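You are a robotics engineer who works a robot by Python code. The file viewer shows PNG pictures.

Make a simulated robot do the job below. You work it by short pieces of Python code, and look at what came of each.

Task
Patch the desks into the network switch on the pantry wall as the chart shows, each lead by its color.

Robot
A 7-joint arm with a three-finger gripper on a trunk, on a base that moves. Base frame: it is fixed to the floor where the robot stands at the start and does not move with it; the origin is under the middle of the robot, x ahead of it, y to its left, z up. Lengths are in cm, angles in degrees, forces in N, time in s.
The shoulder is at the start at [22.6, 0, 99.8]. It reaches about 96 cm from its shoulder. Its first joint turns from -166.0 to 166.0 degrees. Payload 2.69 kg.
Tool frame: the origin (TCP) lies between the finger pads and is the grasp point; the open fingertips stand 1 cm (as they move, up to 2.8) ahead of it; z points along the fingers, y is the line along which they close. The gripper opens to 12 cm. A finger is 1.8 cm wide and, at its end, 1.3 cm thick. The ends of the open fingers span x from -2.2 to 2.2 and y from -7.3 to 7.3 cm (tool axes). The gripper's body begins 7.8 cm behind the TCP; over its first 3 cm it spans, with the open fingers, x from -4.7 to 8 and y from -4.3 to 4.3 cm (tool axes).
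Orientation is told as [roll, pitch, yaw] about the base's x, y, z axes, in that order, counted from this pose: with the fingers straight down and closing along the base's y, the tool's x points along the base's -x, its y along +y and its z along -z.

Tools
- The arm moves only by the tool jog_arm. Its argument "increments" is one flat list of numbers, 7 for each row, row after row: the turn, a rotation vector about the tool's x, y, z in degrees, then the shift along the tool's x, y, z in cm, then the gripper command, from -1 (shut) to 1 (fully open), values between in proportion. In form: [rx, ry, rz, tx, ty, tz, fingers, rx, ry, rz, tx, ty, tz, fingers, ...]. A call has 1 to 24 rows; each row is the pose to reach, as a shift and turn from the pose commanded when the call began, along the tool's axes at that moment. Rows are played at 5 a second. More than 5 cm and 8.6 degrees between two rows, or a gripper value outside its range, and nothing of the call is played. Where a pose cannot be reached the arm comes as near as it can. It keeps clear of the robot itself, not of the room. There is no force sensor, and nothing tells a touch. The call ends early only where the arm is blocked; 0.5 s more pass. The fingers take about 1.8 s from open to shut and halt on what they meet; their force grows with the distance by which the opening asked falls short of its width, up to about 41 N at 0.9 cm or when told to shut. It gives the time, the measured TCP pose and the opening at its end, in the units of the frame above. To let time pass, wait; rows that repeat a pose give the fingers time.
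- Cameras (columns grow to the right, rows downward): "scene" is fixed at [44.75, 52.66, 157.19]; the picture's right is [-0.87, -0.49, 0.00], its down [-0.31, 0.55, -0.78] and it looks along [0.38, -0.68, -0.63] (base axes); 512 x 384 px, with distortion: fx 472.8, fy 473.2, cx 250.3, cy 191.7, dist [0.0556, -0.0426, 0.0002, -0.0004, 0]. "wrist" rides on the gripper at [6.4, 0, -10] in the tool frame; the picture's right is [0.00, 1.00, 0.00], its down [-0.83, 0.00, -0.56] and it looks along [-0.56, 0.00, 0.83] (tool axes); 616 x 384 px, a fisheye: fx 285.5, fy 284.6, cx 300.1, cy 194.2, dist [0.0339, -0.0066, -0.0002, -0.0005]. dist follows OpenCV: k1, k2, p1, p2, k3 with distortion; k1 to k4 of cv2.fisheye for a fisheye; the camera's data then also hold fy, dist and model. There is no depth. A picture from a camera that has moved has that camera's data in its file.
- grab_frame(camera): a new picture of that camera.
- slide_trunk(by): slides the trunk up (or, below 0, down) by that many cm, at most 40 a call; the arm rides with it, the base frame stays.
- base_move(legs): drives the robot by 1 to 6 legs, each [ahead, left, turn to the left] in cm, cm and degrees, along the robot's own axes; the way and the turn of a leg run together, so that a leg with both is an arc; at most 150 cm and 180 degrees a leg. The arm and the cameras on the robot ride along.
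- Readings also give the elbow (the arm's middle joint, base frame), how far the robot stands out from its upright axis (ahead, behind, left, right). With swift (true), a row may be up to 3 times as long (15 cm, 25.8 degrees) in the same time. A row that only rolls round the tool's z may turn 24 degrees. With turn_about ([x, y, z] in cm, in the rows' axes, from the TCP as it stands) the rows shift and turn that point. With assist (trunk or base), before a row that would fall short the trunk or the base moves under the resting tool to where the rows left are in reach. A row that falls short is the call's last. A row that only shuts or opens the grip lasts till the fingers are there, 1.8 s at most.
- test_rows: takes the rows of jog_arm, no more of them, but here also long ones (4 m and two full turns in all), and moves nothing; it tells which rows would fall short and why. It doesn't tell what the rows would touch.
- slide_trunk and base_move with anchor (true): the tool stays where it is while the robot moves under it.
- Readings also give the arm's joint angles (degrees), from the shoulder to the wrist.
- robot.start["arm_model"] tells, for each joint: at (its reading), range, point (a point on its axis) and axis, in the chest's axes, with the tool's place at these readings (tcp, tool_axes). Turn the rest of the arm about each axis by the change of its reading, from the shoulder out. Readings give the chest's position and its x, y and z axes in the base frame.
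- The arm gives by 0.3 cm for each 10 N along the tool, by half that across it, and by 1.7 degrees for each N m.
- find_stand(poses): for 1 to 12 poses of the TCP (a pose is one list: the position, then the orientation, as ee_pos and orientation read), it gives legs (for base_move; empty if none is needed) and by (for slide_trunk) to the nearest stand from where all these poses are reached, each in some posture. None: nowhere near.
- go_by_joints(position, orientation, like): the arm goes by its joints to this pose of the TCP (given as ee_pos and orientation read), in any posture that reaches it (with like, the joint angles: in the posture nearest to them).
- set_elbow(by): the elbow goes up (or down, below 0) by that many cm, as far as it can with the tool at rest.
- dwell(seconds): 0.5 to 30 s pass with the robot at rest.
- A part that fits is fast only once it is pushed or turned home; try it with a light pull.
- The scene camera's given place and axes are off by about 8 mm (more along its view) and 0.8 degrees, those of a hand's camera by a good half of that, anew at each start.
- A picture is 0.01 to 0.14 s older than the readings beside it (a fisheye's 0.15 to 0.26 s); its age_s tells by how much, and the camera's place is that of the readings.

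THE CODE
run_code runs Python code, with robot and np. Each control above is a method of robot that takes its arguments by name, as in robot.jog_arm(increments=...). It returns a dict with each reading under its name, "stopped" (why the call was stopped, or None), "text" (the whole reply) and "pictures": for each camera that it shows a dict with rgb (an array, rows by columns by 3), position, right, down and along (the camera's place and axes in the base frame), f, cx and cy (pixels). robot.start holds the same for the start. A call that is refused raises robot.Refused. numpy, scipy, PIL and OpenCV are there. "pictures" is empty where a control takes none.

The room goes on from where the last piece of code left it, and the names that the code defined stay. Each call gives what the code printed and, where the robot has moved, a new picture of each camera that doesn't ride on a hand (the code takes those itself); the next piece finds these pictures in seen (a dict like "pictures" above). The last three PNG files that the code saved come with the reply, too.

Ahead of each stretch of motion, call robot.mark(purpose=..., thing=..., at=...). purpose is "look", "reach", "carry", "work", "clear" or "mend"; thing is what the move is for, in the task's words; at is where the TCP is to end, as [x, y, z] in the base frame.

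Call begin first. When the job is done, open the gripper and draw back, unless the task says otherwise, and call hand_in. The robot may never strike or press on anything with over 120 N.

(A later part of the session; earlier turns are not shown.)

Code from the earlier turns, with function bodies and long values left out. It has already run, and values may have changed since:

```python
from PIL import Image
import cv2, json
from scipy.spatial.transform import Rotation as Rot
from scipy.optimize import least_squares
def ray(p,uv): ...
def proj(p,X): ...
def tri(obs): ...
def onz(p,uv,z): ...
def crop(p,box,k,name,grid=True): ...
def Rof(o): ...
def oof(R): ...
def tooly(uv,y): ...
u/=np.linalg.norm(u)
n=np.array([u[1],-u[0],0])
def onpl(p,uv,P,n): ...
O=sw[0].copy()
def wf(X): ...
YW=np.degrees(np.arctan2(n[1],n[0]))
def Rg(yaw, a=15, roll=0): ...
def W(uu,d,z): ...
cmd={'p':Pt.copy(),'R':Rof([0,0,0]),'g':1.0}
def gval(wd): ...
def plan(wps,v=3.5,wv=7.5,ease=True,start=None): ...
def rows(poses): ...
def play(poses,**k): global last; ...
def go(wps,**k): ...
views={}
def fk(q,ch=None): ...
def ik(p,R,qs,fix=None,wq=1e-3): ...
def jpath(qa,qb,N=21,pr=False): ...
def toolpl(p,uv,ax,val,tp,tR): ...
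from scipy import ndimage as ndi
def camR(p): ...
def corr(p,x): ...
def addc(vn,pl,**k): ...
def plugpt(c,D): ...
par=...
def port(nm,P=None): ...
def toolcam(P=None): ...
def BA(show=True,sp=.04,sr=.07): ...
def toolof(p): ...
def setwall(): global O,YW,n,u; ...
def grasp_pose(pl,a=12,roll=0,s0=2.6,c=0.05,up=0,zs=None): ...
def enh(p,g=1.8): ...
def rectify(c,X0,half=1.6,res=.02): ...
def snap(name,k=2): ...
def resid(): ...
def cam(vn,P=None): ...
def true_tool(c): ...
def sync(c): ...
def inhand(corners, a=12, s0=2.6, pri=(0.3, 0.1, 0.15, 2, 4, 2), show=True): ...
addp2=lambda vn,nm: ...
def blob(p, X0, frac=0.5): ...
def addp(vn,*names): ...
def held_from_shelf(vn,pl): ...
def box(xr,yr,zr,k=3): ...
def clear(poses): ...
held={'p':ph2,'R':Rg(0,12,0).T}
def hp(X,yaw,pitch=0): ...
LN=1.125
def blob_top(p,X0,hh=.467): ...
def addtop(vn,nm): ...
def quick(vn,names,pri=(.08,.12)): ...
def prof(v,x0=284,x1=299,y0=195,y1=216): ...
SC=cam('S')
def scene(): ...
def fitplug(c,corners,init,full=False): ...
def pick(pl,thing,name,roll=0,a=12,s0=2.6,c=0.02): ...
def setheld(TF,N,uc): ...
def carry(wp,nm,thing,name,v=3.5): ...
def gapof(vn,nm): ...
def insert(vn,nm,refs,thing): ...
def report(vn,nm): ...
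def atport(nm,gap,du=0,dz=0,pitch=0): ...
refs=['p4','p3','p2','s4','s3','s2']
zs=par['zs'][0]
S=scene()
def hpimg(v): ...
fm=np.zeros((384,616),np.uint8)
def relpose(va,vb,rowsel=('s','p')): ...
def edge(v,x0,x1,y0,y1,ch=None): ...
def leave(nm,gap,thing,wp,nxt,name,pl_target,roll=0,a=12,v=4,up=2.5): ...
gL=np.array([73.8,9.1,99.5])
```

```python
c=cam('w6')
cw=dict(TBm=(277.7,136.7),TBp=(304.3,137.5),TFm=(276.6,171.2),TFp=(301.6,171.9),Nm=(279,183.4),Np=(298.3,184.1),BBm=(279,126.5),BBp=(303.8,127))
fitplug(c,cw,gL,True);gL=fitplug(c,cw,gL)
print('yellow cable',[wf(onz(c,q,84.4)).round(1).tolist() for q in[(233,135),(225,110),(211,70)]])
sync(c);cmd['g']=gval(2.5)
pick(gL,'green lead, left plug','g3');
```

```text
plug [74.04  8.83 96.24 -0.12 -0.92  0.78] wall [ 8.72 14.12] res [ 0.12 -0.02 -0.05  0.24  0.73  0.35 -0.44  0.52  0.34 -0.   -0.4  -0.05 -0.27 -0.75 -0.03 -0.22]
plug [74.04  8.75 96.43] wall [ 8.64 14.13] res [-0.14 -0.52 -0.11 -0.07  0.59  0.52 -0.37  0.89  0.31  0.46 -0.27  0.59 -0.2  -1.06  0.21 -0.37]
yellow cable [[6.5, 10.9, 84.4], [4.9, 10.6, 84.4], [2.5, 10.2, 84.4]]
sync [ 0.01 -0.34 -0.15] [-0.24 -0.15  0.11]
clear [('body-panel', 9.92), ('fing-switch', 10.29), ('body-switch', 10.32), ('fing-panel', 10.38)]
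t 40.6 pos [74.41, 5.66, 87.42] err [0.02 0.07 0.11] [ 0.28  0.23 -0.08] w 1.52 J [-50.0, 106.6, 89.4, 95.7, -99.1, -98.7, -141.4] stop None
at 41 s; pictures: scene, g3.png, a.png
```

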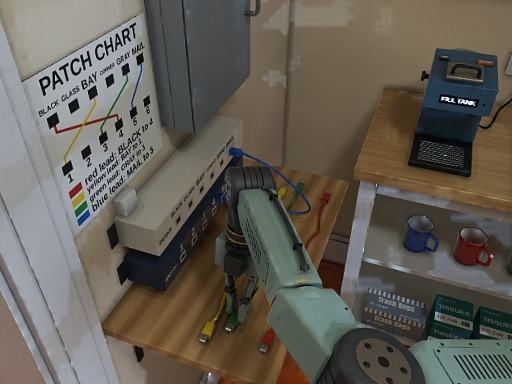

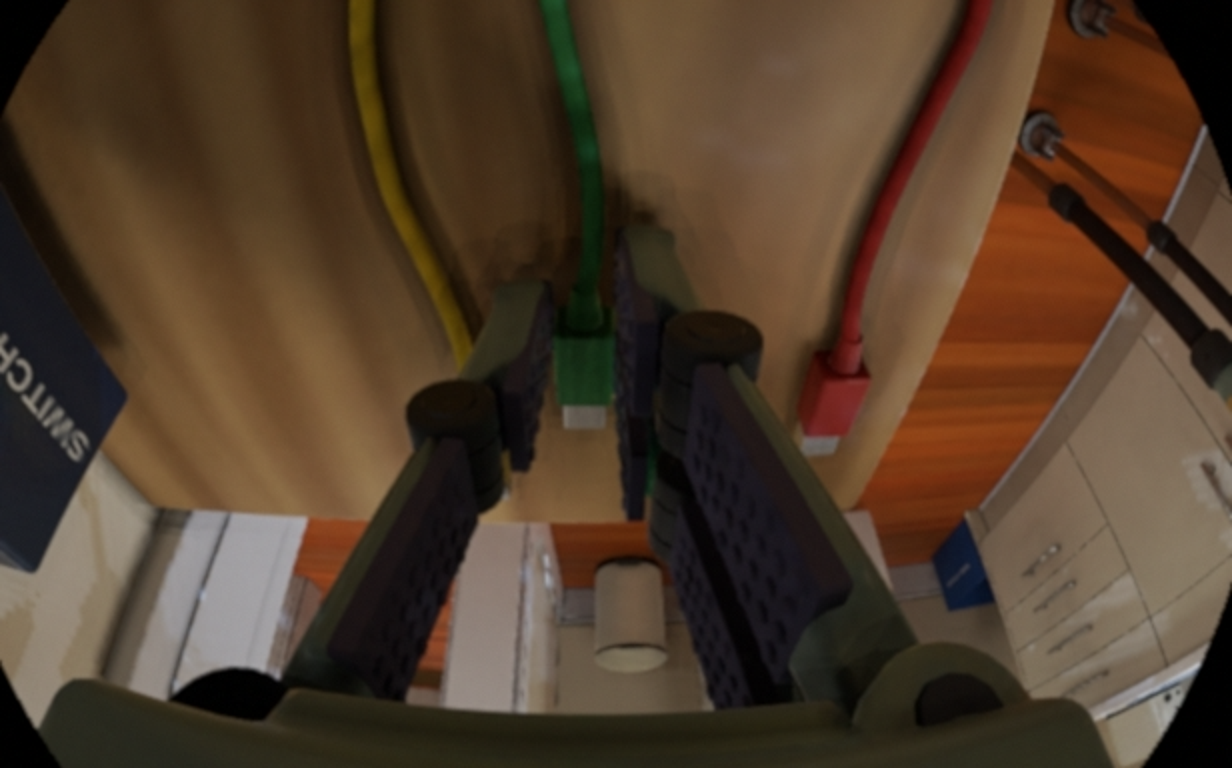

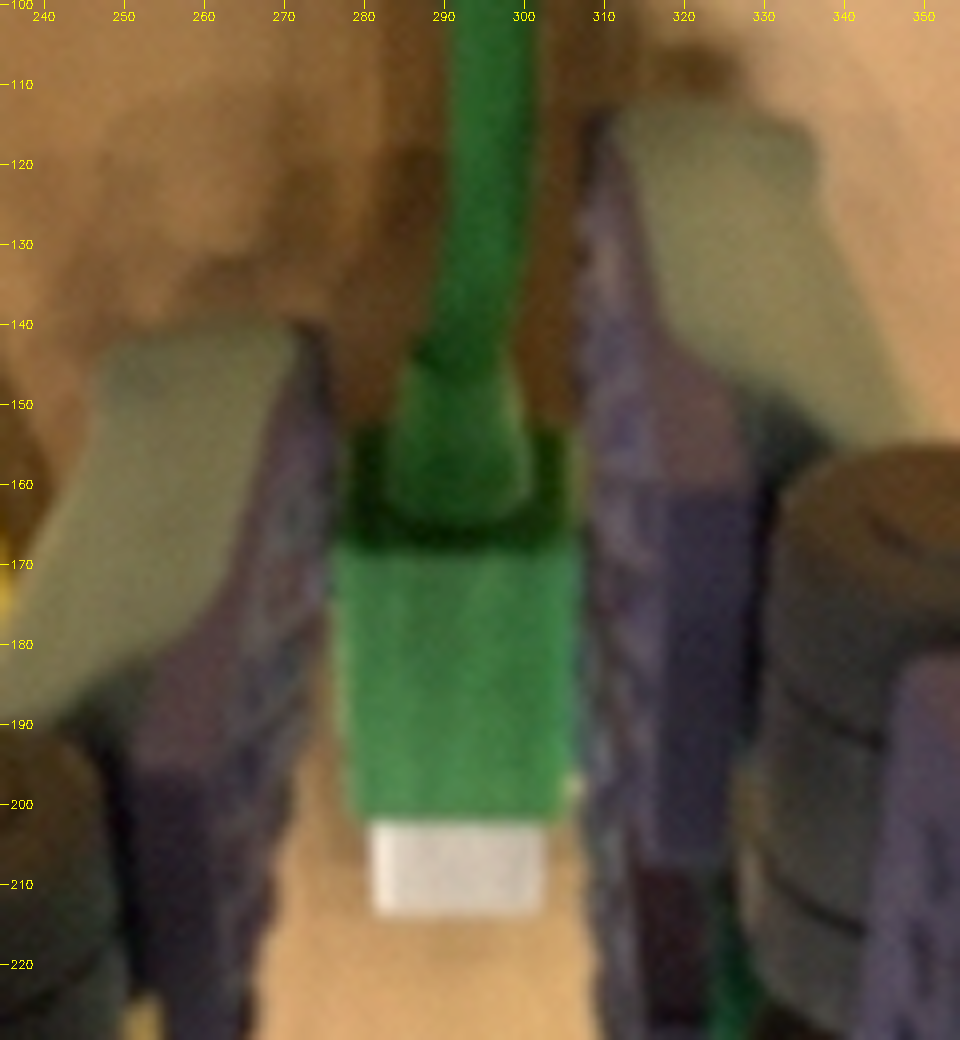

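```python
setheld(202.2,213.8,291.9)
wp=[(cmd['p']+[0,0,3],cmd['R'],-1,2.),(*hp(W(6,9,94),YW+45),-1),(*hp(W(-1,5.5,96),YW+5),-1),(*hp(W(-9,4,90.5),YW),-1)]
carry(wp,'s3','green lead to switch port 3','k1')
```

```text
held [-2.66 -0.03  3.4 ]
clear [('block-panel', 2.47), ('fing-switch', 2.5), ('fing-panel', 4.02), ('body-panel', 4.32)]
clear [('block-panel', 0.55), ('fing-switch', 0.58), ('fing-panel', 2.1), ('body-panel', 2.39)]
20 every row is in reach
t 45.0 pos [85.7, -8.21, 91.31] err [0.06 0.11 0.23] [ 0.05  0.31 -0.39] w 1.52 J [-30.8, 102.6, 83.5, 77.1, -91.1, -92.4, -55.4] stop None
at 45 s; pictures: scene, k1.png, a.png
```

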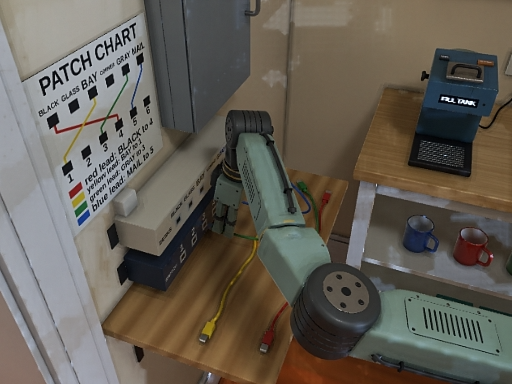

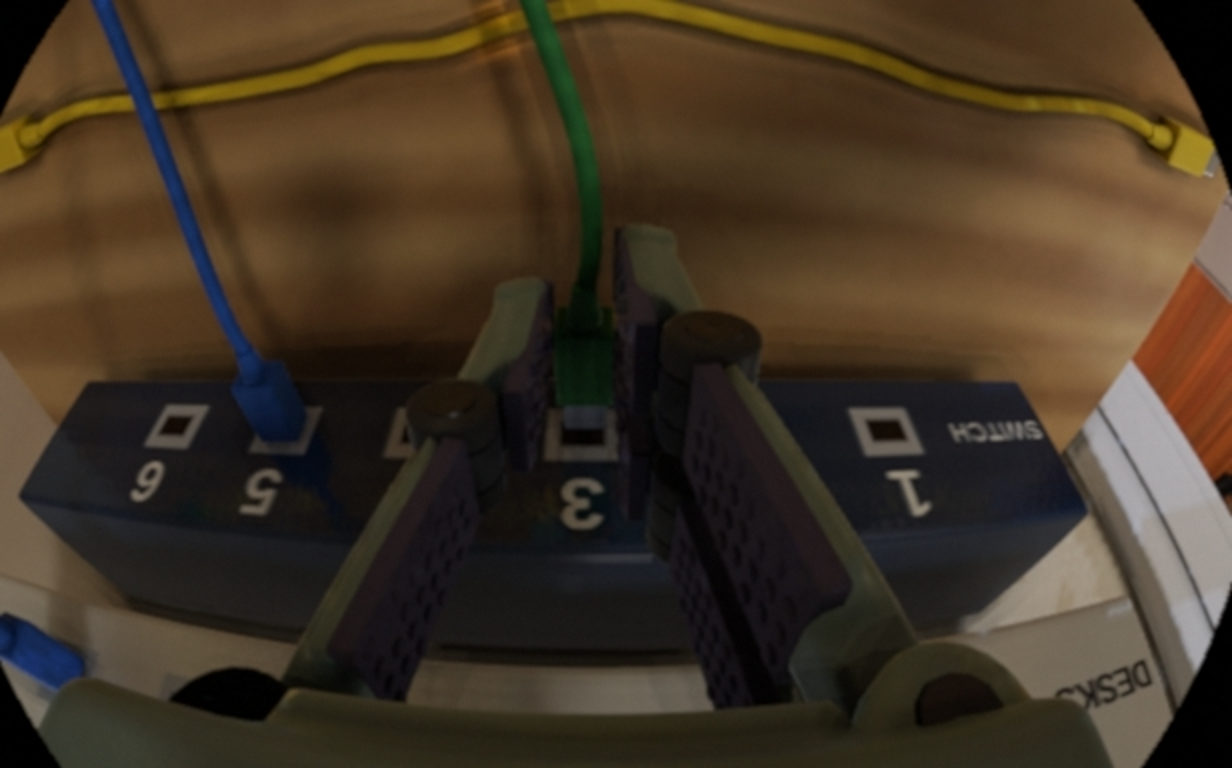

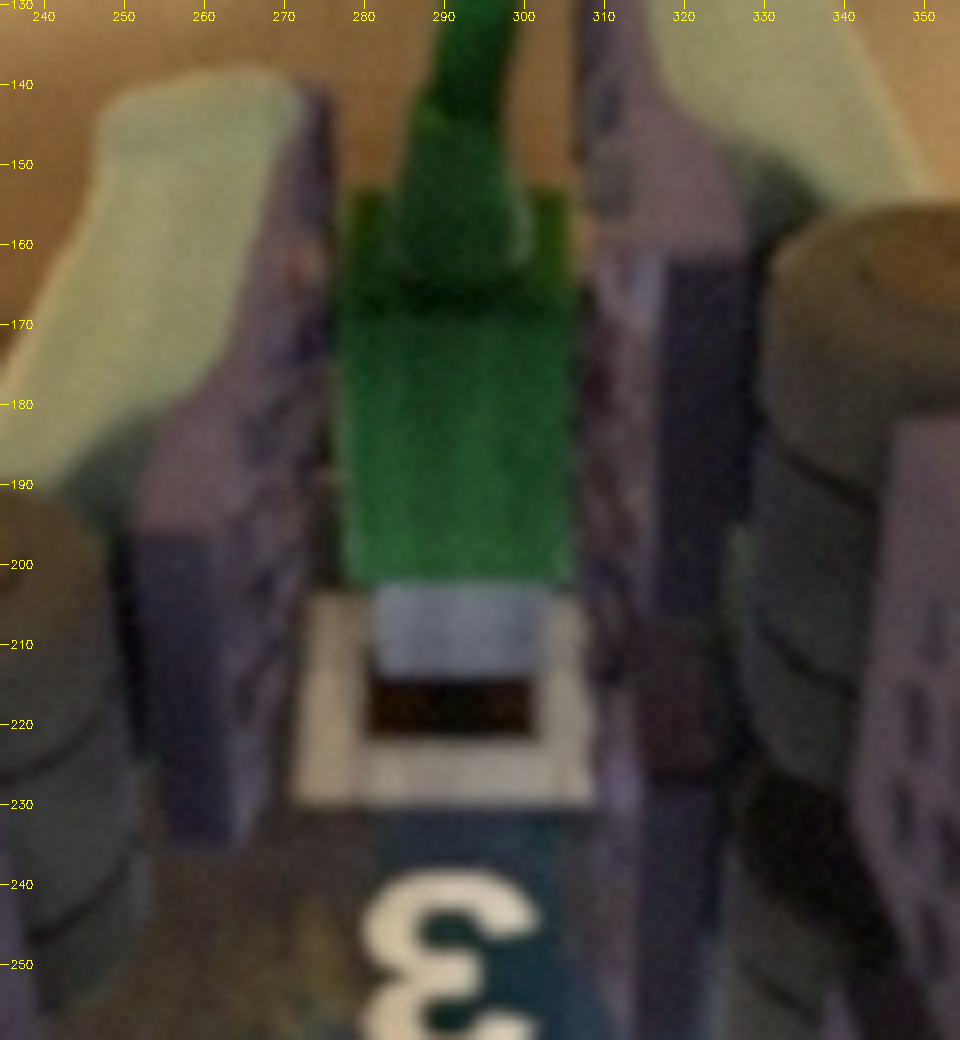

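```python
def nosed(vn,nm):
    tp,tR=true_tool(cam(vn));d=tp+tR@(held['p']+held['R']@[LN,0,0])-port(nm);return d@u,-d@n,d[2]
def insert(vn,nm,refs,thing,press=-2.05):
    global home
    sync(cam(vn))
    robot.mark(purpose='work',thing=thing,at=atport(nm,-LN)[0].tolist())
    play([(*atport(nm,g),-1) for g in(.35,.05,-.3,-.6,-.9)])
    snap(vn+'a',0);quick(vn+'a',refs,pri=(.15,.25));report(vn+'a',nm)
    if nosed(vn+'a',nm)[1]>-.25:
        crop(enh(views[vn+'a']),(235,130,355,260),8,'a.png');print('NOT IN');return
    play([(*atport(nm,g),-1) for g in(-1.35,-1.75,press)])
    snap(vn+'b',0);quick(vn+'b',refs,pri=(.15,.25));report(vn+'b',nm)
    _,home,ze=nosed(vn+'b',nm);print('depth corrected',home-ze)
    if home-ze>-.98:
        crop(enh(views[vn+'b']),(235,130,355,260),8,'a.png');print('NOT HOME');return
    play([(*atport(nm,g),-1) for g in(home-.25,home+.33)])
    snap(vn+'c',0);quick(vn+'c',refs,pri=(.15,.25));report(vn+'c',nm);relpose(vn+'b',vn+'c')
    Image.fromarray(np.hstack([crop(enh(views[vn+k]),(262,170,322,260),7,None) for k in'abc'])).save('a.png')
addp('k1','s1','s6');addtop('k1','s3');quick('k1',['s1','s6','s3t'],pri=(.15,.15));report('k1','s3')
e=nosed('k1','s3');assert abs(e[0])<.4 and abs(e[2])<.4
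insert('k1','s3',['s1','s6'],'green plug into switch port 3')
```

```text
k1 s1 [442.7  214.62] size [1.29 0.91] off [-0.13  0.03]
k1 s6 [ 87.35 212.3 ] size [1.27 0.91] off [0.05 0.07]
k1 s3 [290.73 216.49] w 1.3387538295898573 off [-0.05  0.07]
v [ 0.04 -0.05 -0.09  0.01  0.07  0.05] res [ 0.05  0.13  0.02  0.07 -0.04 -0.18]
k1 nose vs port: u 0.106 gap 0.961 z 0.190 rpy [0.18 0.08 0.02]
sync [-0.17  0.07  0.2 ] [0.16 0.11 0.02]
t 46.3 pos [87.02, -8.14, 91.08] err [-0.3  -0.08 -0.  ] [ 0.07  0.82 -0.17] w 1.52 J [-28.5, 102.6, 84.8, 72.0, -91.5, -92.1, -52.4] stop None
v [ 0.08 -0.11 -0.12  0.08  0.06  0.01] res [ 0.02 -0.01 -0.01 -0.01]
k1a nose vs port: u 0.019 gap -0.495 z -0.085 rpy [0.16 0.89 0.02]
t 47.1 pos [87.66, -8.12, 91.26] err [-0.8  -0.24  0.18] [ 0.07  2.14 -0.14] w 1.52 J [-26.9, 102.4, 84.9, 68.4, -92.0, -93.3, -50.5] stop None
v [-0.05 -0.02  0.05  0.02 -0.05 -0.08] res [-0.01 -0.01  0.    0.01]
k1b nose vs port: u 0.012 gap -1.046 z -0.094 rpy [0.25 2.22 0.08]
depth corrected -0.9522941437792529
NOT HOME
at 47 s; pictures: scene, a.png
```

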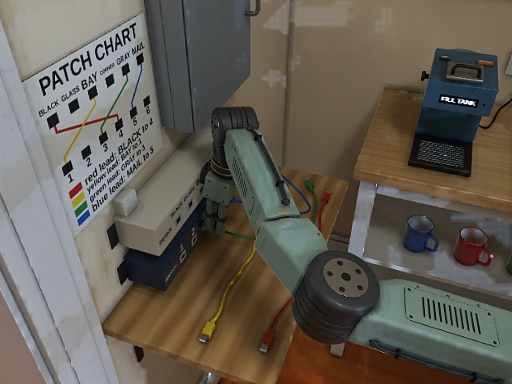

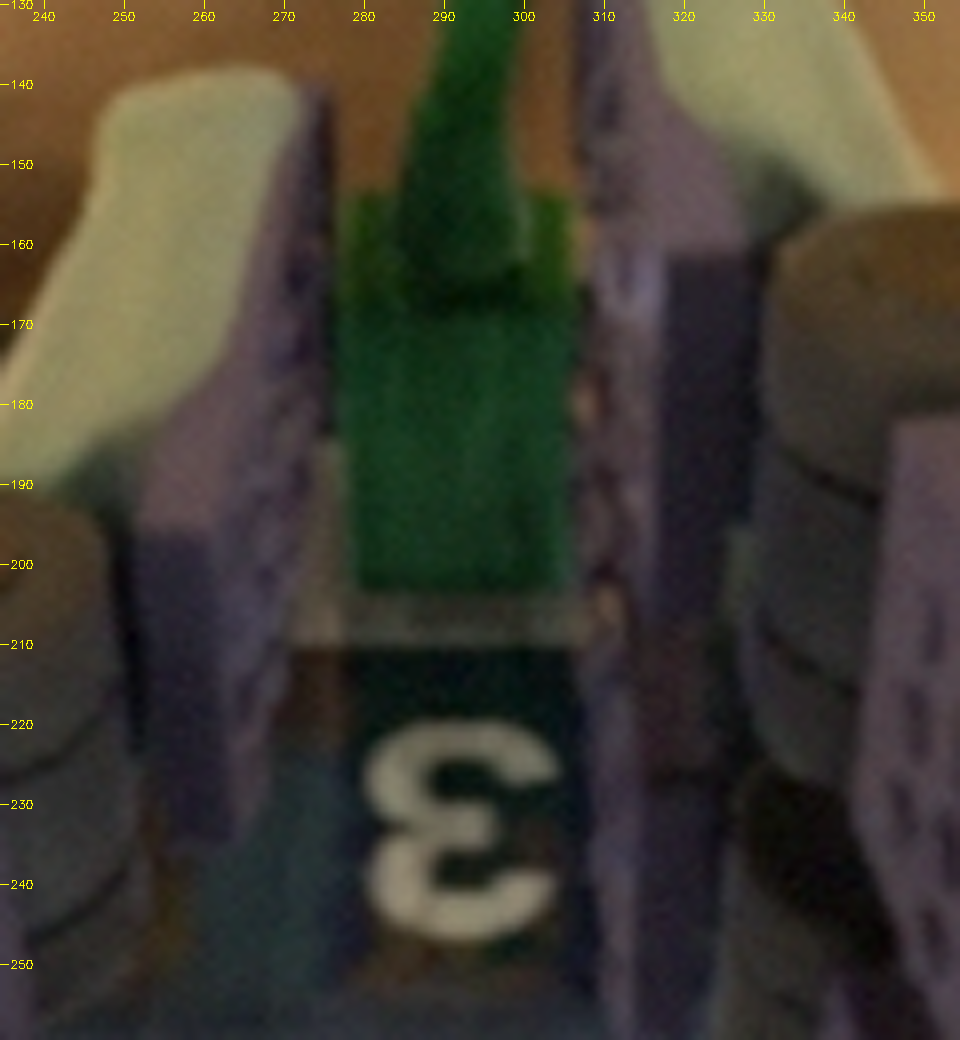

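```python
def pull(vn,nm,refs):
    play([(*atport(nm,g),-1) for g in(home-.25,home+.33)])
    snap(vn+'c',0);quick(vn+'c',refs,pri=(.15,.25));report(vn+'c',nm);relpose(vn+'b',vn+'c')
    Image.fromarray(np.hstack([crop(enh(views[vn+k]),(262,170,322,260),7,None) for k in'abc'])).save('a.png')
def insert(vn,nm,refs,thing,press=-2.0):
    global home
    sync(cam(vn))
    robot.mark(purpose='work',thing=thing,at=atport(nm,-LN)[0].tolist())
    play([(*atport(nm,g,0,0,pt),-1) for g,pt in((.35,0),(.05,0),(-.3,-.2),(-.6,-.5),(-.9,-.5))])
    snap(vn+'a',0);quick(vn+'a',refs,pri=(.15,.25));report(vn+'a',nm)
    if nosed(vn+'a',nm)[1]>-.25:
        crop(enh(views[vn+'a']),(235,130,355,260),8,'a.png');print('NOT IN');return
    play([(*atport(nm,g,0,0,pt),-1) for g,pt in((-1.35,-.7),(-1.75,-1.1),(press,-1.3))])
    snap(vn+'b',0);quick(vn+'b',refs,pri=(.15,.25));report(vn+'b',nm)
    _,home,ze=nosed(vn+'b',nm);print('depth corrected',home-ze)
    if home-ze>-.93:
        crop(enh(views[vn+'b']),(235,130,355,260),8,'a.png');print('NOT HOME');return
    pull(vn,nm,refs)
pull('k1','s3',['s1','s6'])
S=scene();crop(S,(180,280,290,370),9,'b.png')
```

```text
t 47.9 pos [87.51, -8.08, 91.04] err [ 0.37  0.01 -0.04] [-0.11  0.08 -0.43] w 1.52 J [-28.8, 102.3, 84.3, 72.3, -90.6, -91.7, -52.3] stop None
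v [ 0.07 -0.    0.06  0.    0.1   0.15] res [ 0.    0.01  0.01 -0.02]
k1c nose vs port: u 0.003 gap -1.025 z -0.067 rpy [-0.04  0.03 -0.17]
k1b -> k1c plug front moved (u,d,z) [0.004, 0.02, -0.02] abs [-10.     0.1   88.24] 11601
at 48 s; pictures: scene, a.png, b.png
```

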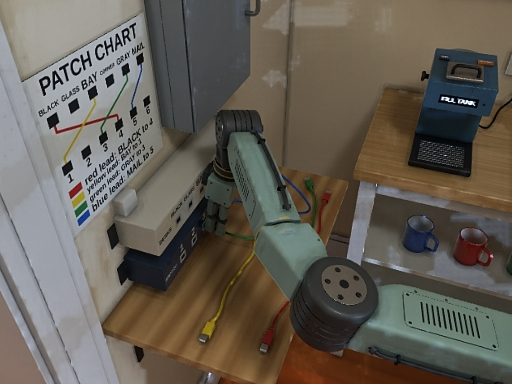

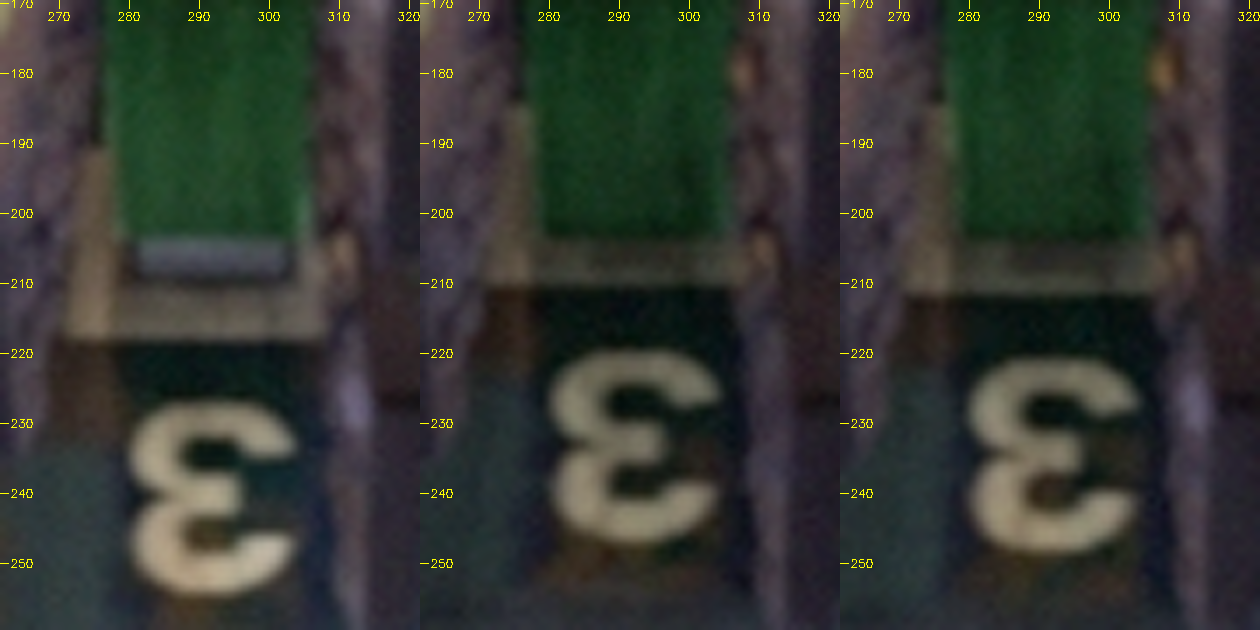

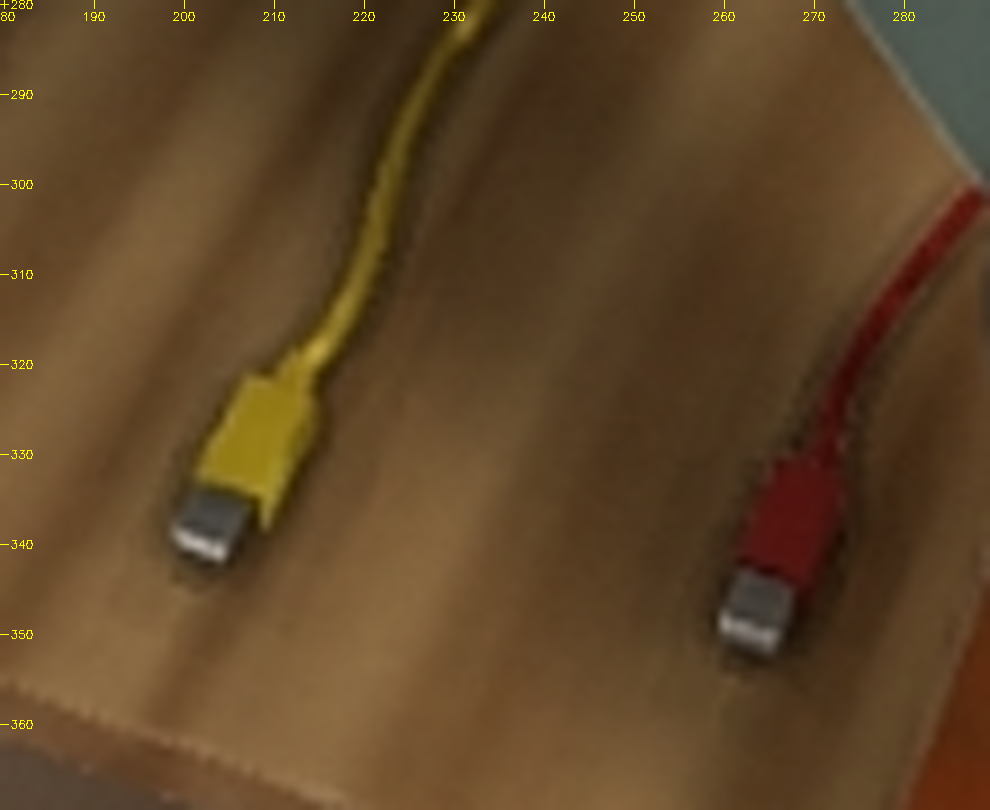

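```python
yL=fitplug(cam('g2'),dict(TFm=(402.5,131),TFp=(430,119.5),Nm=(408,145),Np=(431,137),TBp=(418,69)),[76.8,13,96])
leave('s3',home,'green plug in switch port 3',[(W(-2,9,94.5),Rg(YW+40,12))],'yellow lead, left plug','w7',yL)
```

```text
plug [76.79 13.39 98.06] wall [12.82 10.7 ] res [-0.83 -1.55  0.24 -0.26  0.66 -0.42 -0.25 -0.23  0.08  1.94]
clear [('block-panel', 1.16), ('fing-switch', 1.19), ('fing-panel', 2.32), ('body-panel', 3.0)]
17 every row is in reach
t 48.8 pos [87.58, -7.94, 91.17] err [0.11 0.1  0.09] [-0.1  -0.01 -0.33] w 3.2 J [-28.6, 102.2, 84.3, 71.9, -90.4, -91.7, -52.1] stop None
t 52.6 pos [77.58, 10.34, 89.62] err [ 0.34  0.1  -0.22] [ 0.27  0.23 -0.42] w 3.2 J [-50.0, 105.9, 87.9, 86.2, -97.0, -101.8, -133.5] stop None
at 53 s; pictures: scene, w7.png, a.png
```

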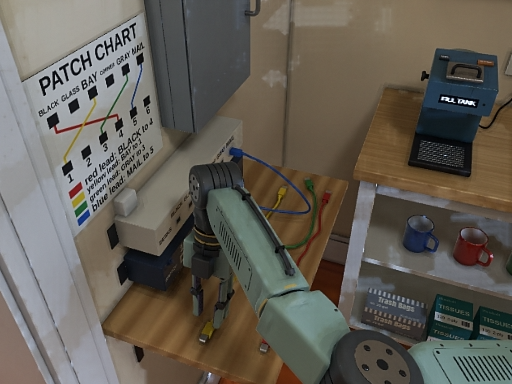

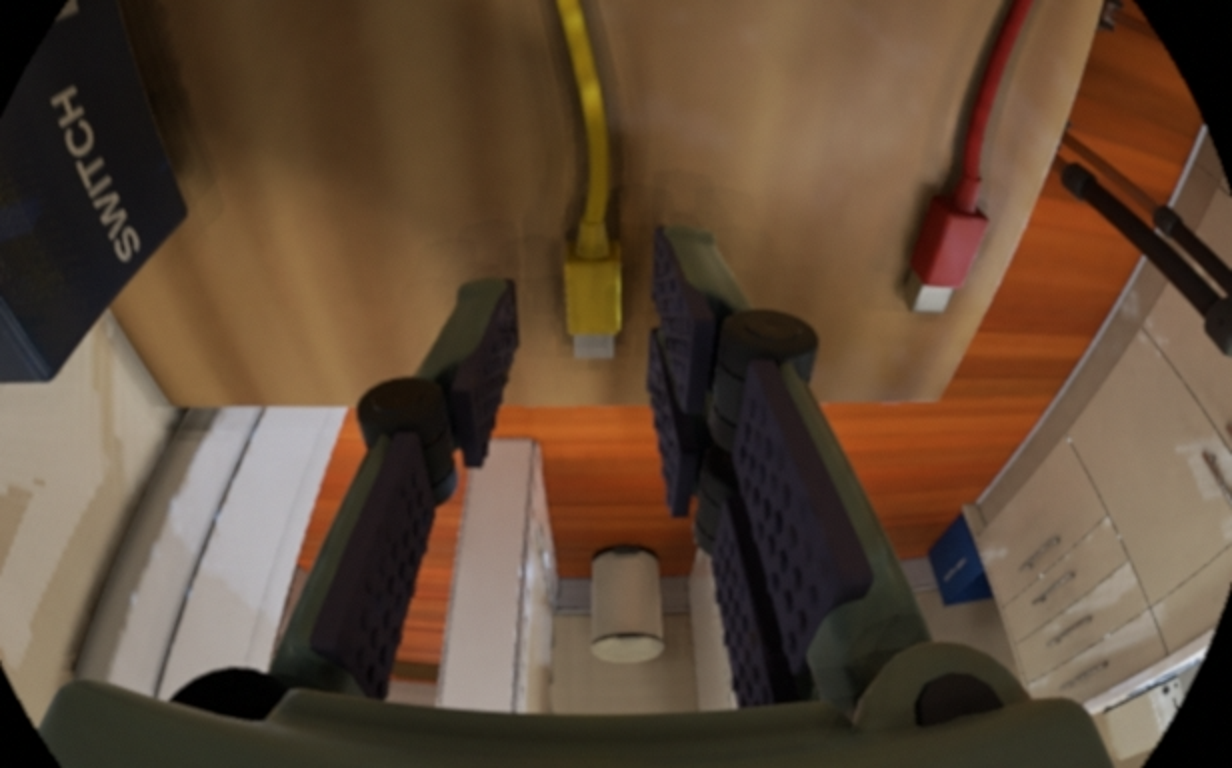

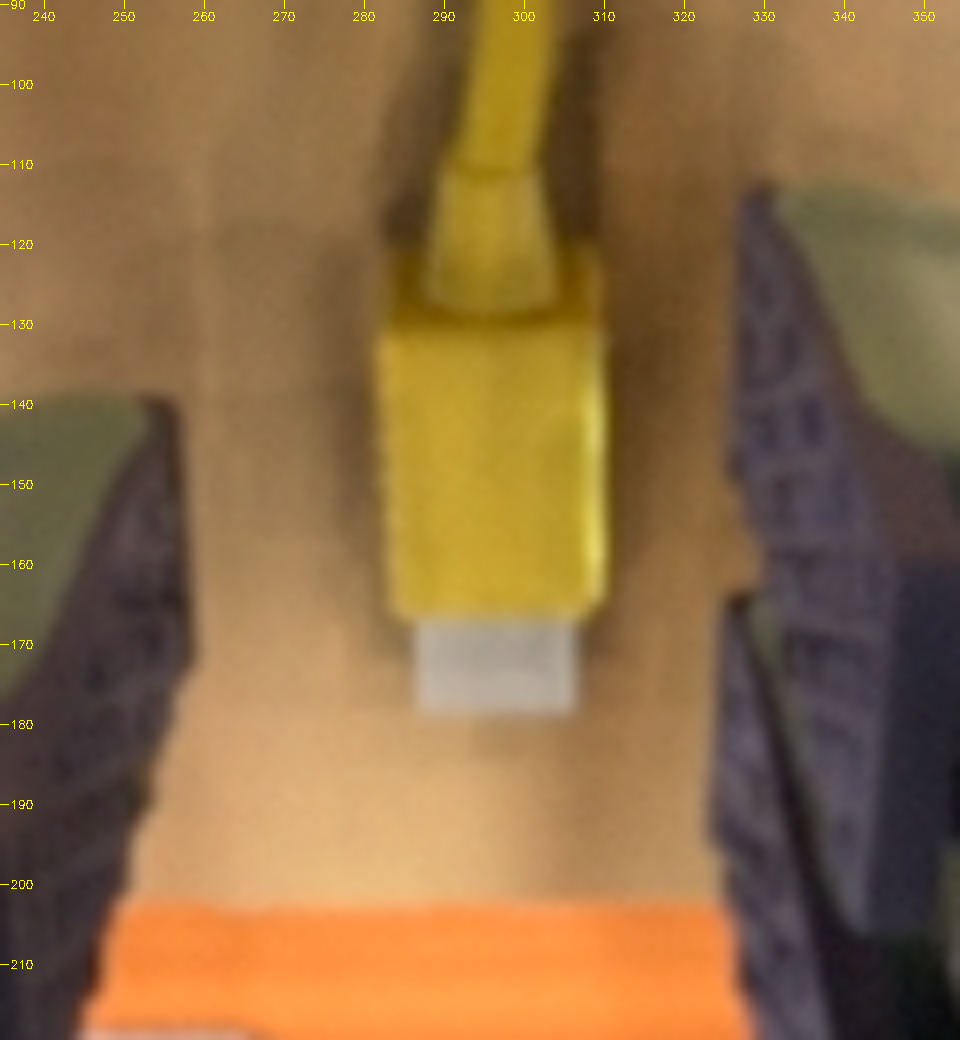

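```python
c=cam('w7')
cw=dict(TBm=(282,130.2),TBp=(310,130.2),TFm=(284,166.7),TFp=(309.5,166.5),Nm=(286.7,178.7),Np=(306.4,178.5),BBm=(283.2,120.2),BBp=(309,120.2))
fitplug(c,cw,yL,True);yL=fitplug(c,cw,yL)
sync(c)
pick(yL,'yellow lead, left plug','g4',s0=2.55);
```

```text
plug [76.87 12.86 98.33 -0.06 -0.44  0.65] wall [12.28 10.71] res [ 0.48  0.42 -0.35  0.23  0.28  0.03 -0.76  0.07  0.48  0.22 -0.19  0.3   0.07 -0.52 -0.02 -0.71]
plug [76.87 12.83 98.43] wall [12.24 10.71] res [ 0.35  0.09 -0.39 -0.03  0.22  0.14 -0.72  0.27  0.47  0.54 -0.12  0.7   0.12 -0.67  0.08 -0.78]
sync [ 0.22 -0.09 -0.21] [ 0.27  0.04 -0.04]
clear [('body-panel', 6.44), ('body-switch', 6.75), ('fing-switch', 6.84), ('fing-panel', 6.99)]
t 54.4 pos [77.3, 10.05, 87.61] err [-0.02  0.32  0.3 ] [-0.08 -0.11 -0.15] w 1.51 J [-50.3, 104.8, 89.5, 88.0, -96.4, -99.5, -135.4] stop None
at 54 s; pictures: scene, g4.png, a.png
```

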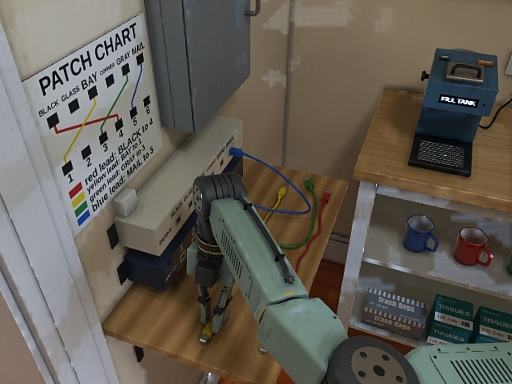

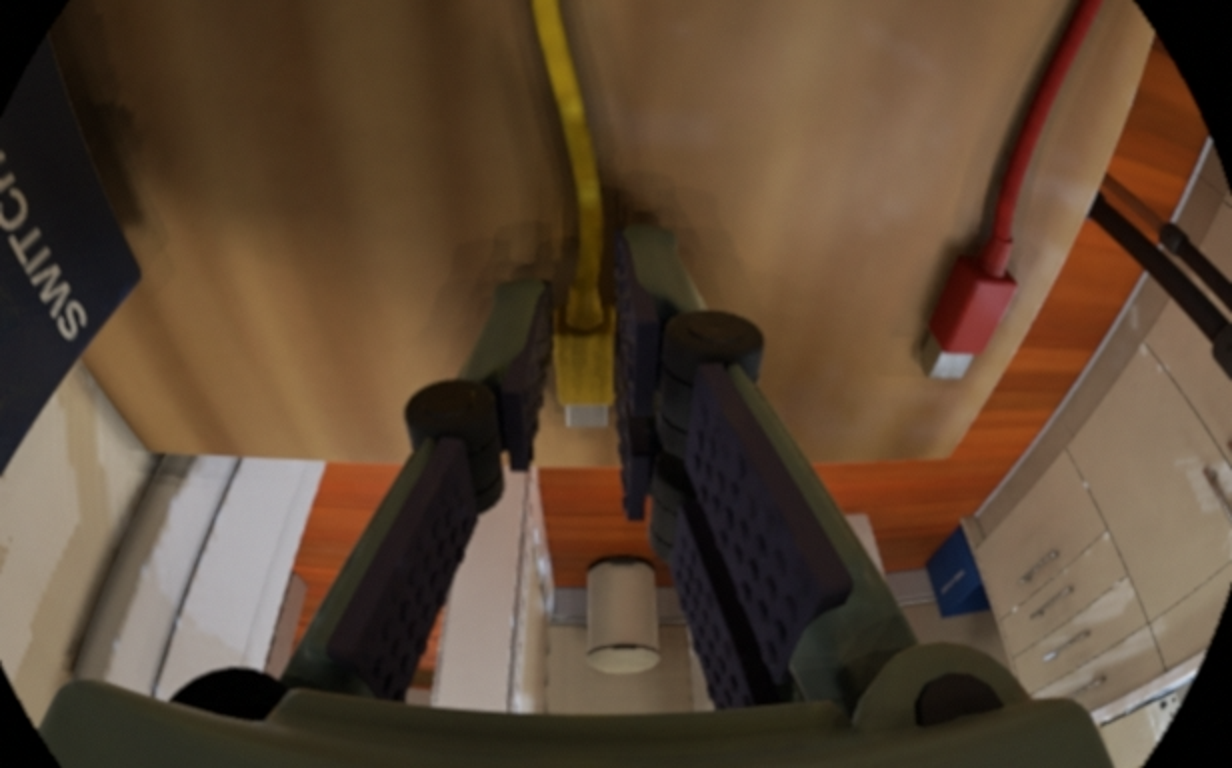

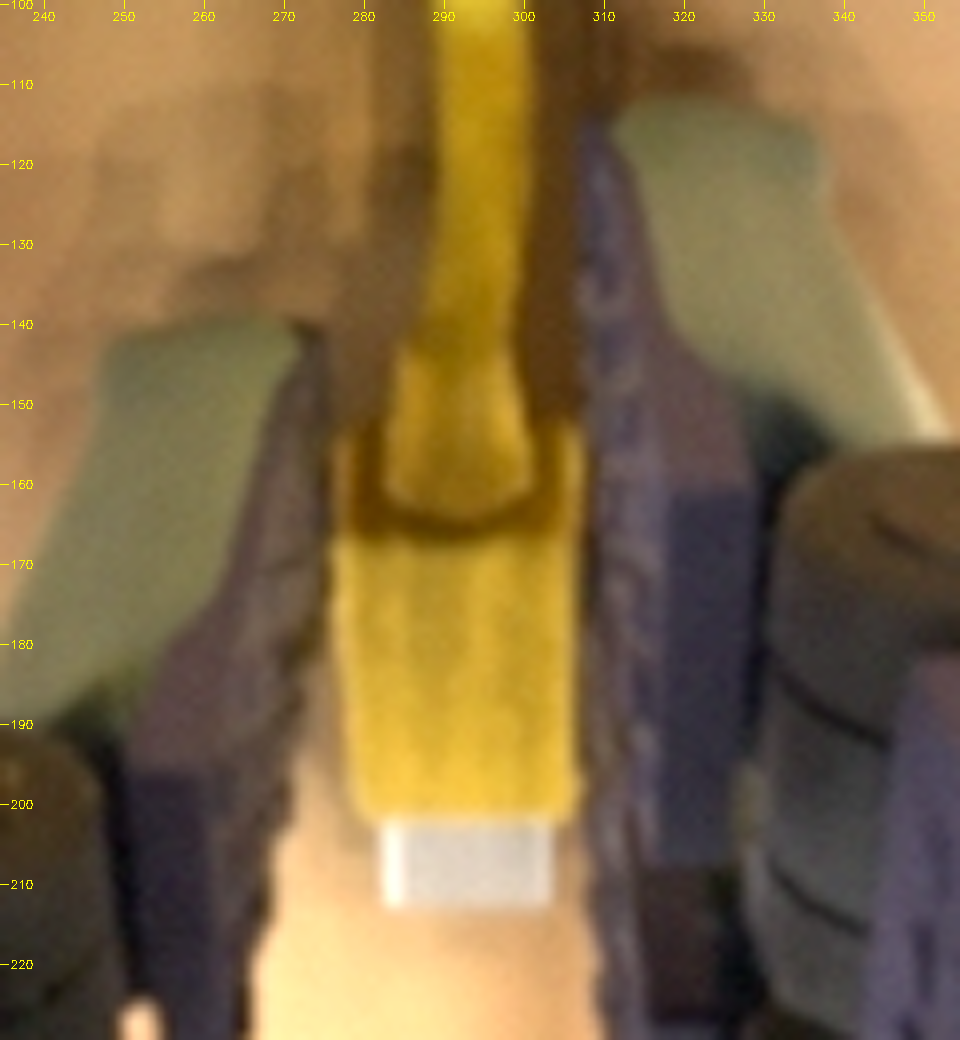

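```python
setheld(201.5,212.9,292.8)
wp=[(cmd['p']+[0,0,2.5],cmd['R'],-1,2.),(*hp(W(8,8,90.5),YW+45),-1),(*hp(W(1.5,4.5,89.3),YW+4),-1)]
carry(wp,'s1','yellow lead to switch port 1','m1')
```

```text
held [-2.62  0.02  3.42]
clear [('block-panel', 2.43), ('fing-switch', 2.46), ('fing-panel', 3.98), ('body-panel', 4.27)]
clear [('block-panel', 0.5), ('fing-switch', 0.54), ('fing-panel', 2.05), ('body-panel', 2.35)]
17 every row is in reach
t 58.2 pos [84.58, 1.6, 91.23] err [0.4  0.06 0.13] [-0.32  0.15 -0.18] w 1.51 J [-43.2, 101.1, 81.1, 82.2, -91.2, -92.2, -48.4] stop None
at 58 s; pictures: scene, m1.png, a.png
```

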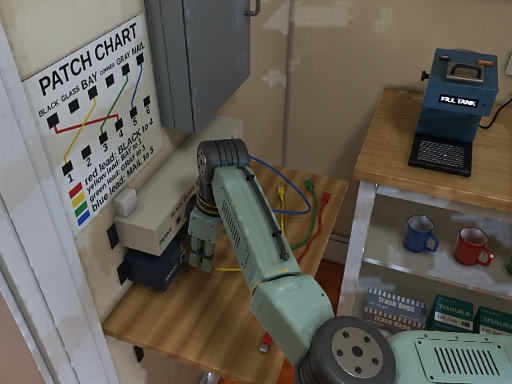

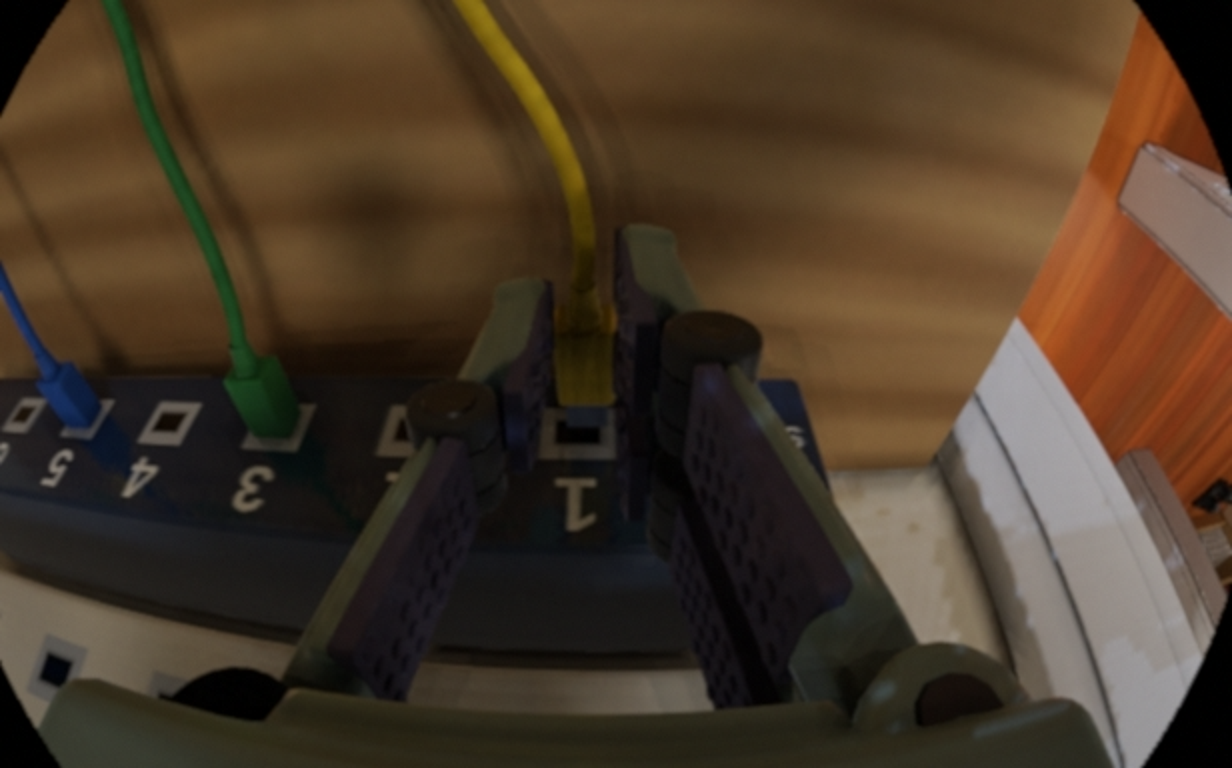

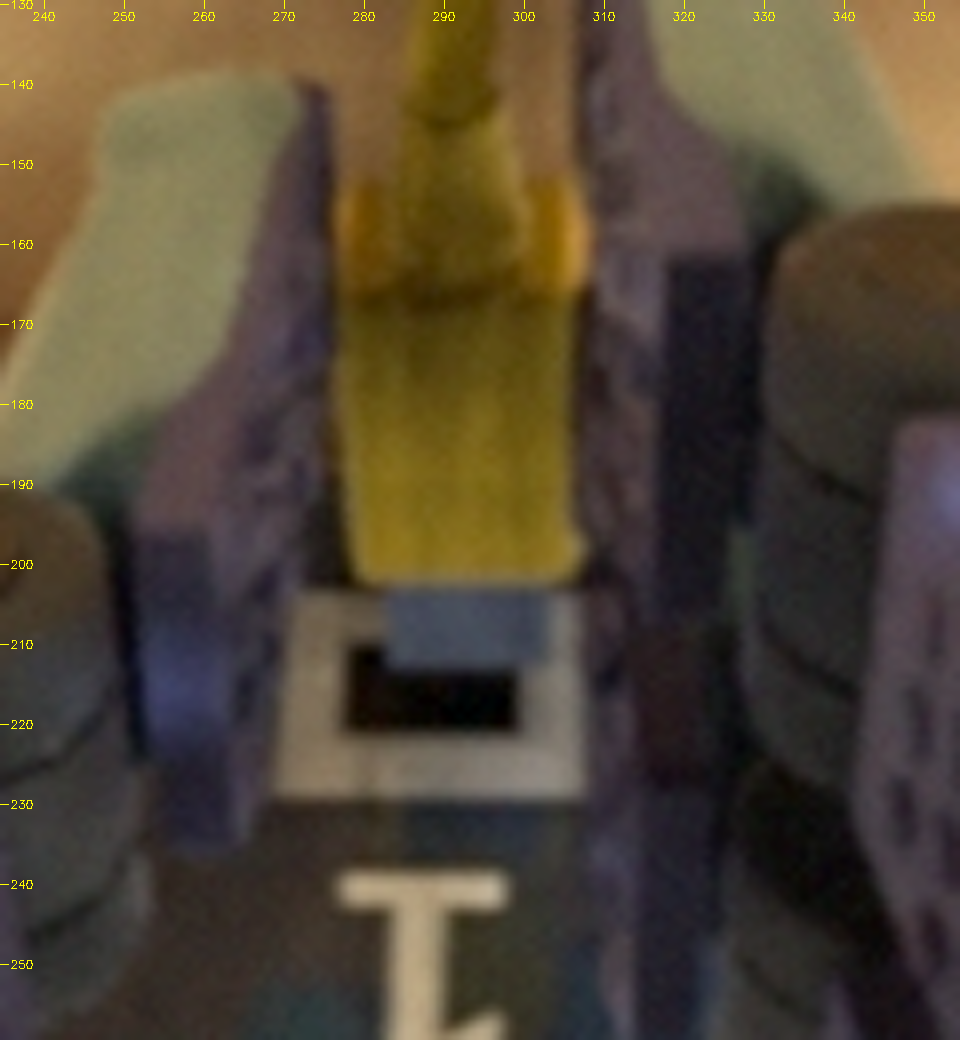

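```python
def satmask(v):
    h=cv2.cvtColor(cv2.GaussianBlur(v['rgb'],(0,0),1),cv2.COLOR_RGB2HSV);H,S_,V=h[...,0].astype(int),h[...,1],h[...,2]
    m=((S_>150)&(V>38))|((H>35)&(H<85)&(S_>110)&(V>15))
    return cv2.dilate(m.astype(np.uint8),np.ones((11,11),np.uint8))
def track(va,vb):
    ca=cam(va);uu,zz=np.meshgrid(np.arange(-32,7,.06),np.r_[np.arange(86.7,92,.06),np.arange(96,101.6,.06)])
    X=O+uu.reshape(-1,1)*u;X[:,2]=zz.ravel();m=proj(ca,X);par['v_'+vb]=par['v_'+va].copy();c0=cam(vb);m2=proj(c0,X)
    ok=np.ones(len(X),bool)
    for mm,vn in((m,va),(m2,vb)):
        k=(mm[:,0]>12)&(mm[:,0]<600)&(mm[:,1]>5)&(mm[:,1]<378)&(np.hypot(mm[:,0]-300,mm[:,1]-194)<305);ii=np.clip(mm.astype(int),0,[615,383]);M=fm|satmask(views[vn]);ok&=k&(M[ii[:,1],ii[:,0]]==0)
    X=X[ok];m=m[ok];A=hpimg(views[va]);B=hpimg(views[vb]);sa=lambda I,m:ndi.map_coordinates(I,[m[:,1],m[:,0]],order=1)
    ok=sa(np.hypot(*np.gradient(A)),m)>.02;X=X[ok];m=m[ok];x=np.zeros(6);v0=par['v_'+vb].copy()
    for sg in(2.0,0):
        A_,B_=(cv2.GaussianBlur(A,(0,0),sg),cv2.GaussianBlur(B,(0,0),sg)) if sg else (A,B);a=sa(A_,m)
        s=least_squares(lambda x:np.r_[sa(B_,proj(corr(views[vb],par['wc']+v0+x),X))-a,x/np.array([.15]*3+[.3]*3)*.15],x,loss='soft_l1',f_scale=.03,x_scale=[.05]*3+[.2]*3);x=s.x
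    par['v_'+vb]=v0+x;print('track',vb,x,len(X),'rms',s.fun.std().round(3))
def pull(vn,nm):
    play([(*atport(nm,g),-1) for g in(home-.25,home+.33)])
    snap(vn+'c',0);track(vn+'b',vn+'c');report(vn+'c',nm)
    Image.fromarray(np.hstack([crop(enh(views[vn+k]),(262,170,322,260),7,None) for k in'abc'])).save('a.png')
def insert(vn,nm,thing,press=-2.0):
    global home
    sync(cam(vn))
    robot.mark(purpose='work',thing=thing,at=atport(nm,-LN)[0].tolist())
    play([(*atport(nm,g,0,0,pt),-1) for g,pt in((.4,0),(.1,0),(-.25,-.2),(-.6,-.5),(-.9,-.5))])
    snap(vn+'a',0);track(vn,vn+'a');report(vn+'a',nm)
    if nosed(vn+'a',nm)[1]>-.25:
        crop(enh(views[vn+'a']),(235,130,355,260),8,'a.png');print('NOT IN');return
    play([(*atport(nm,g,0,0,pt),-1) for g,pt in((-1.35,-.7),(-1.75,-1.1),(press,-1.3))])
    snap(vn+'b',0);track(vn+'a',vn+'b');report(vn+'b',nm)
    _,home,ze=nosed(vn+'b',nm);print('depth corrected',home-ze)
    if home-ze>-.93:
        crop(enh(views[vn+'b']),(235,130,355,260),8,'a.png');print('NOT HOME');return
    pull(vn,nm)
bak=par['v_k1a'].copy();track('k1','k1a');report('k1a','s3');par['v_k1a']=bak
addp('m1','s4','s6','p4');addtop('m1','s1');quick('m1',['s4','s6','p4','s1t'],pri=(.15,.15));report('m1','s1')
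```

```text
track k1a [ 0.03 -0.16 -0.03 -0.23  0.03 -0.01] 19682 rms 0.032
k1a nose vs port: u 0.065 gap -0.440 z -0.109 rpy [0.2  0.59 0.03]
m1 s4 [ 84.17 210.53] size [1.23 0.9 ] off [0.08 0.35]
m1 s6 [ 11.35 206.79] size [1.18 0.9 ] off [0.27 0.36]
m1 p4 [ 27.06 334.81] size [1.23 0.91] off [0.08 0.14]
m1 s1 [329.02 219.25] w 1.5333182854593879 off [2.12 0.59]
v [-1.51  0.4   1.31  2.23 -0.75 -0.93] res [ 8.26 -2.69  1.67 -4.49 -3.36  8.69 -5.85 -2.18]
m1 nose vs port: u -1.702 gap -0.320 z -0.985 rpy [-1.51  2.38  0.1 ]
at 58 s; pictures: none, as the robot has not moved
```

```python
def locate(vn,nm,top_px,refs):
    par['v_'+vn]=np.zeros(6)
    def f(x):
        c=corr(views[vn],par['wc']+x);return np.r_[(proj(c,port(nm)+[0,0,.467])-top_px)/.3,x[:3]/.15,x[3:]/.15]
    par['v_'+vn]=least_squares(f,np.zeros(6)).x
    addp(vn,*refs);addtop(vn,nm);quick(vn,refs+[nm+'t'],pri=(.15,.15));report(vn,nm)
locate('m1','s1',(288.3,220.8),['s4','s6','p4'])
print(proj(toolcam(),held['p']+held['R']@[LN,0,.4]),proj(cam('m1'),port('s1')+[0,0,.467]))
```

```text
m1 s4 [ 84.16 210.53] size [1.24 0.91] off [0.2  0.09]
m1 s6 [ 11.33 206.79] size [1.18 0.9 ] off [0.32 0.11]
m1 p4 [ 27.06 334.8 ] size [1.24 0.92] off [ 0.21 -0.04]
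m1 s1 [288.57 215.58] w 1.3346406680100507 off [0.   0.07]
v [ 0.22 -0.24 -0.14  0.06  0.1   0.05] res [-0.01 -0.05  0.08 -0.02 -0.04  0.07  0.01 -0.02]
m1 nose vs port: u 0.272 gap 0.740 z 0.007 rpy [-0.21  0.21  0.06]
[292.84 212.71] [288.34 221.61]
at 58 s; pictures: none, as the robot has not moved
```

```python
insert('m1','s1','yellow plug into switch port 1')
S=scene();crop(S,(240,160,360,270),9,'b.png')
```

```text
sync [0.03 0.29 0.02] [-0.24  0.18  0.06]
t 59.5 pos [85.66, 1.71, 91.34] err [-0.17 -0.09  0.27] [ 0.12  0.52 -0.47] w 1.51 J [-41.3, 102.0, 82.4, 78.9, -91.6, -91.7, -46.5] stop None
track m1a [-0.22  0.12  0.12 -0.19 -0.   -0.04] 11460 rms 0.046
m1a nose vs port: u -0.059 gap -0.449 z 0.113 rpy [ 0.28 -0.07 -0.21]
t 60.4 pos [86.11, 1.75, 91.17] err [-0.77 -0.21  0.17] [ 0.15  1.64 -0.33] w 1.51 J [-40.3, 101.8, 82.5, 77.0, -91.3, -92.0, -45.6] stop None
track m1b [ 0.09  0.1  -0.01 -0.08 -0.02  0.18] 10885 rms 0.031
m1b nose vs port: u -0.045 gap -1.000 z 0.111 rpy [ 0.51  0.17 -0.21]
depth corrected -1.1106424966375585
t 61.1 pos [85.93, 1.68, 91.19] err [ 0.3  -0.09  0.09] [ 0.12 -0.79 -0.41] w 1.51 J [-41.6, 101.6, 81.9, 79.3, -90.6, -91.2, -46.8] stop None
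track m1c [-0.01  0.03  0.01  0.06  0.04 -0.01] 11223 rms 0.027
m1c nose vs port: u -0.033 gap -0.993 z 0.133 rpy [ 0.2  -1.03 -0.16]
at 61 s; pictures: scene, a.png, b.png
```

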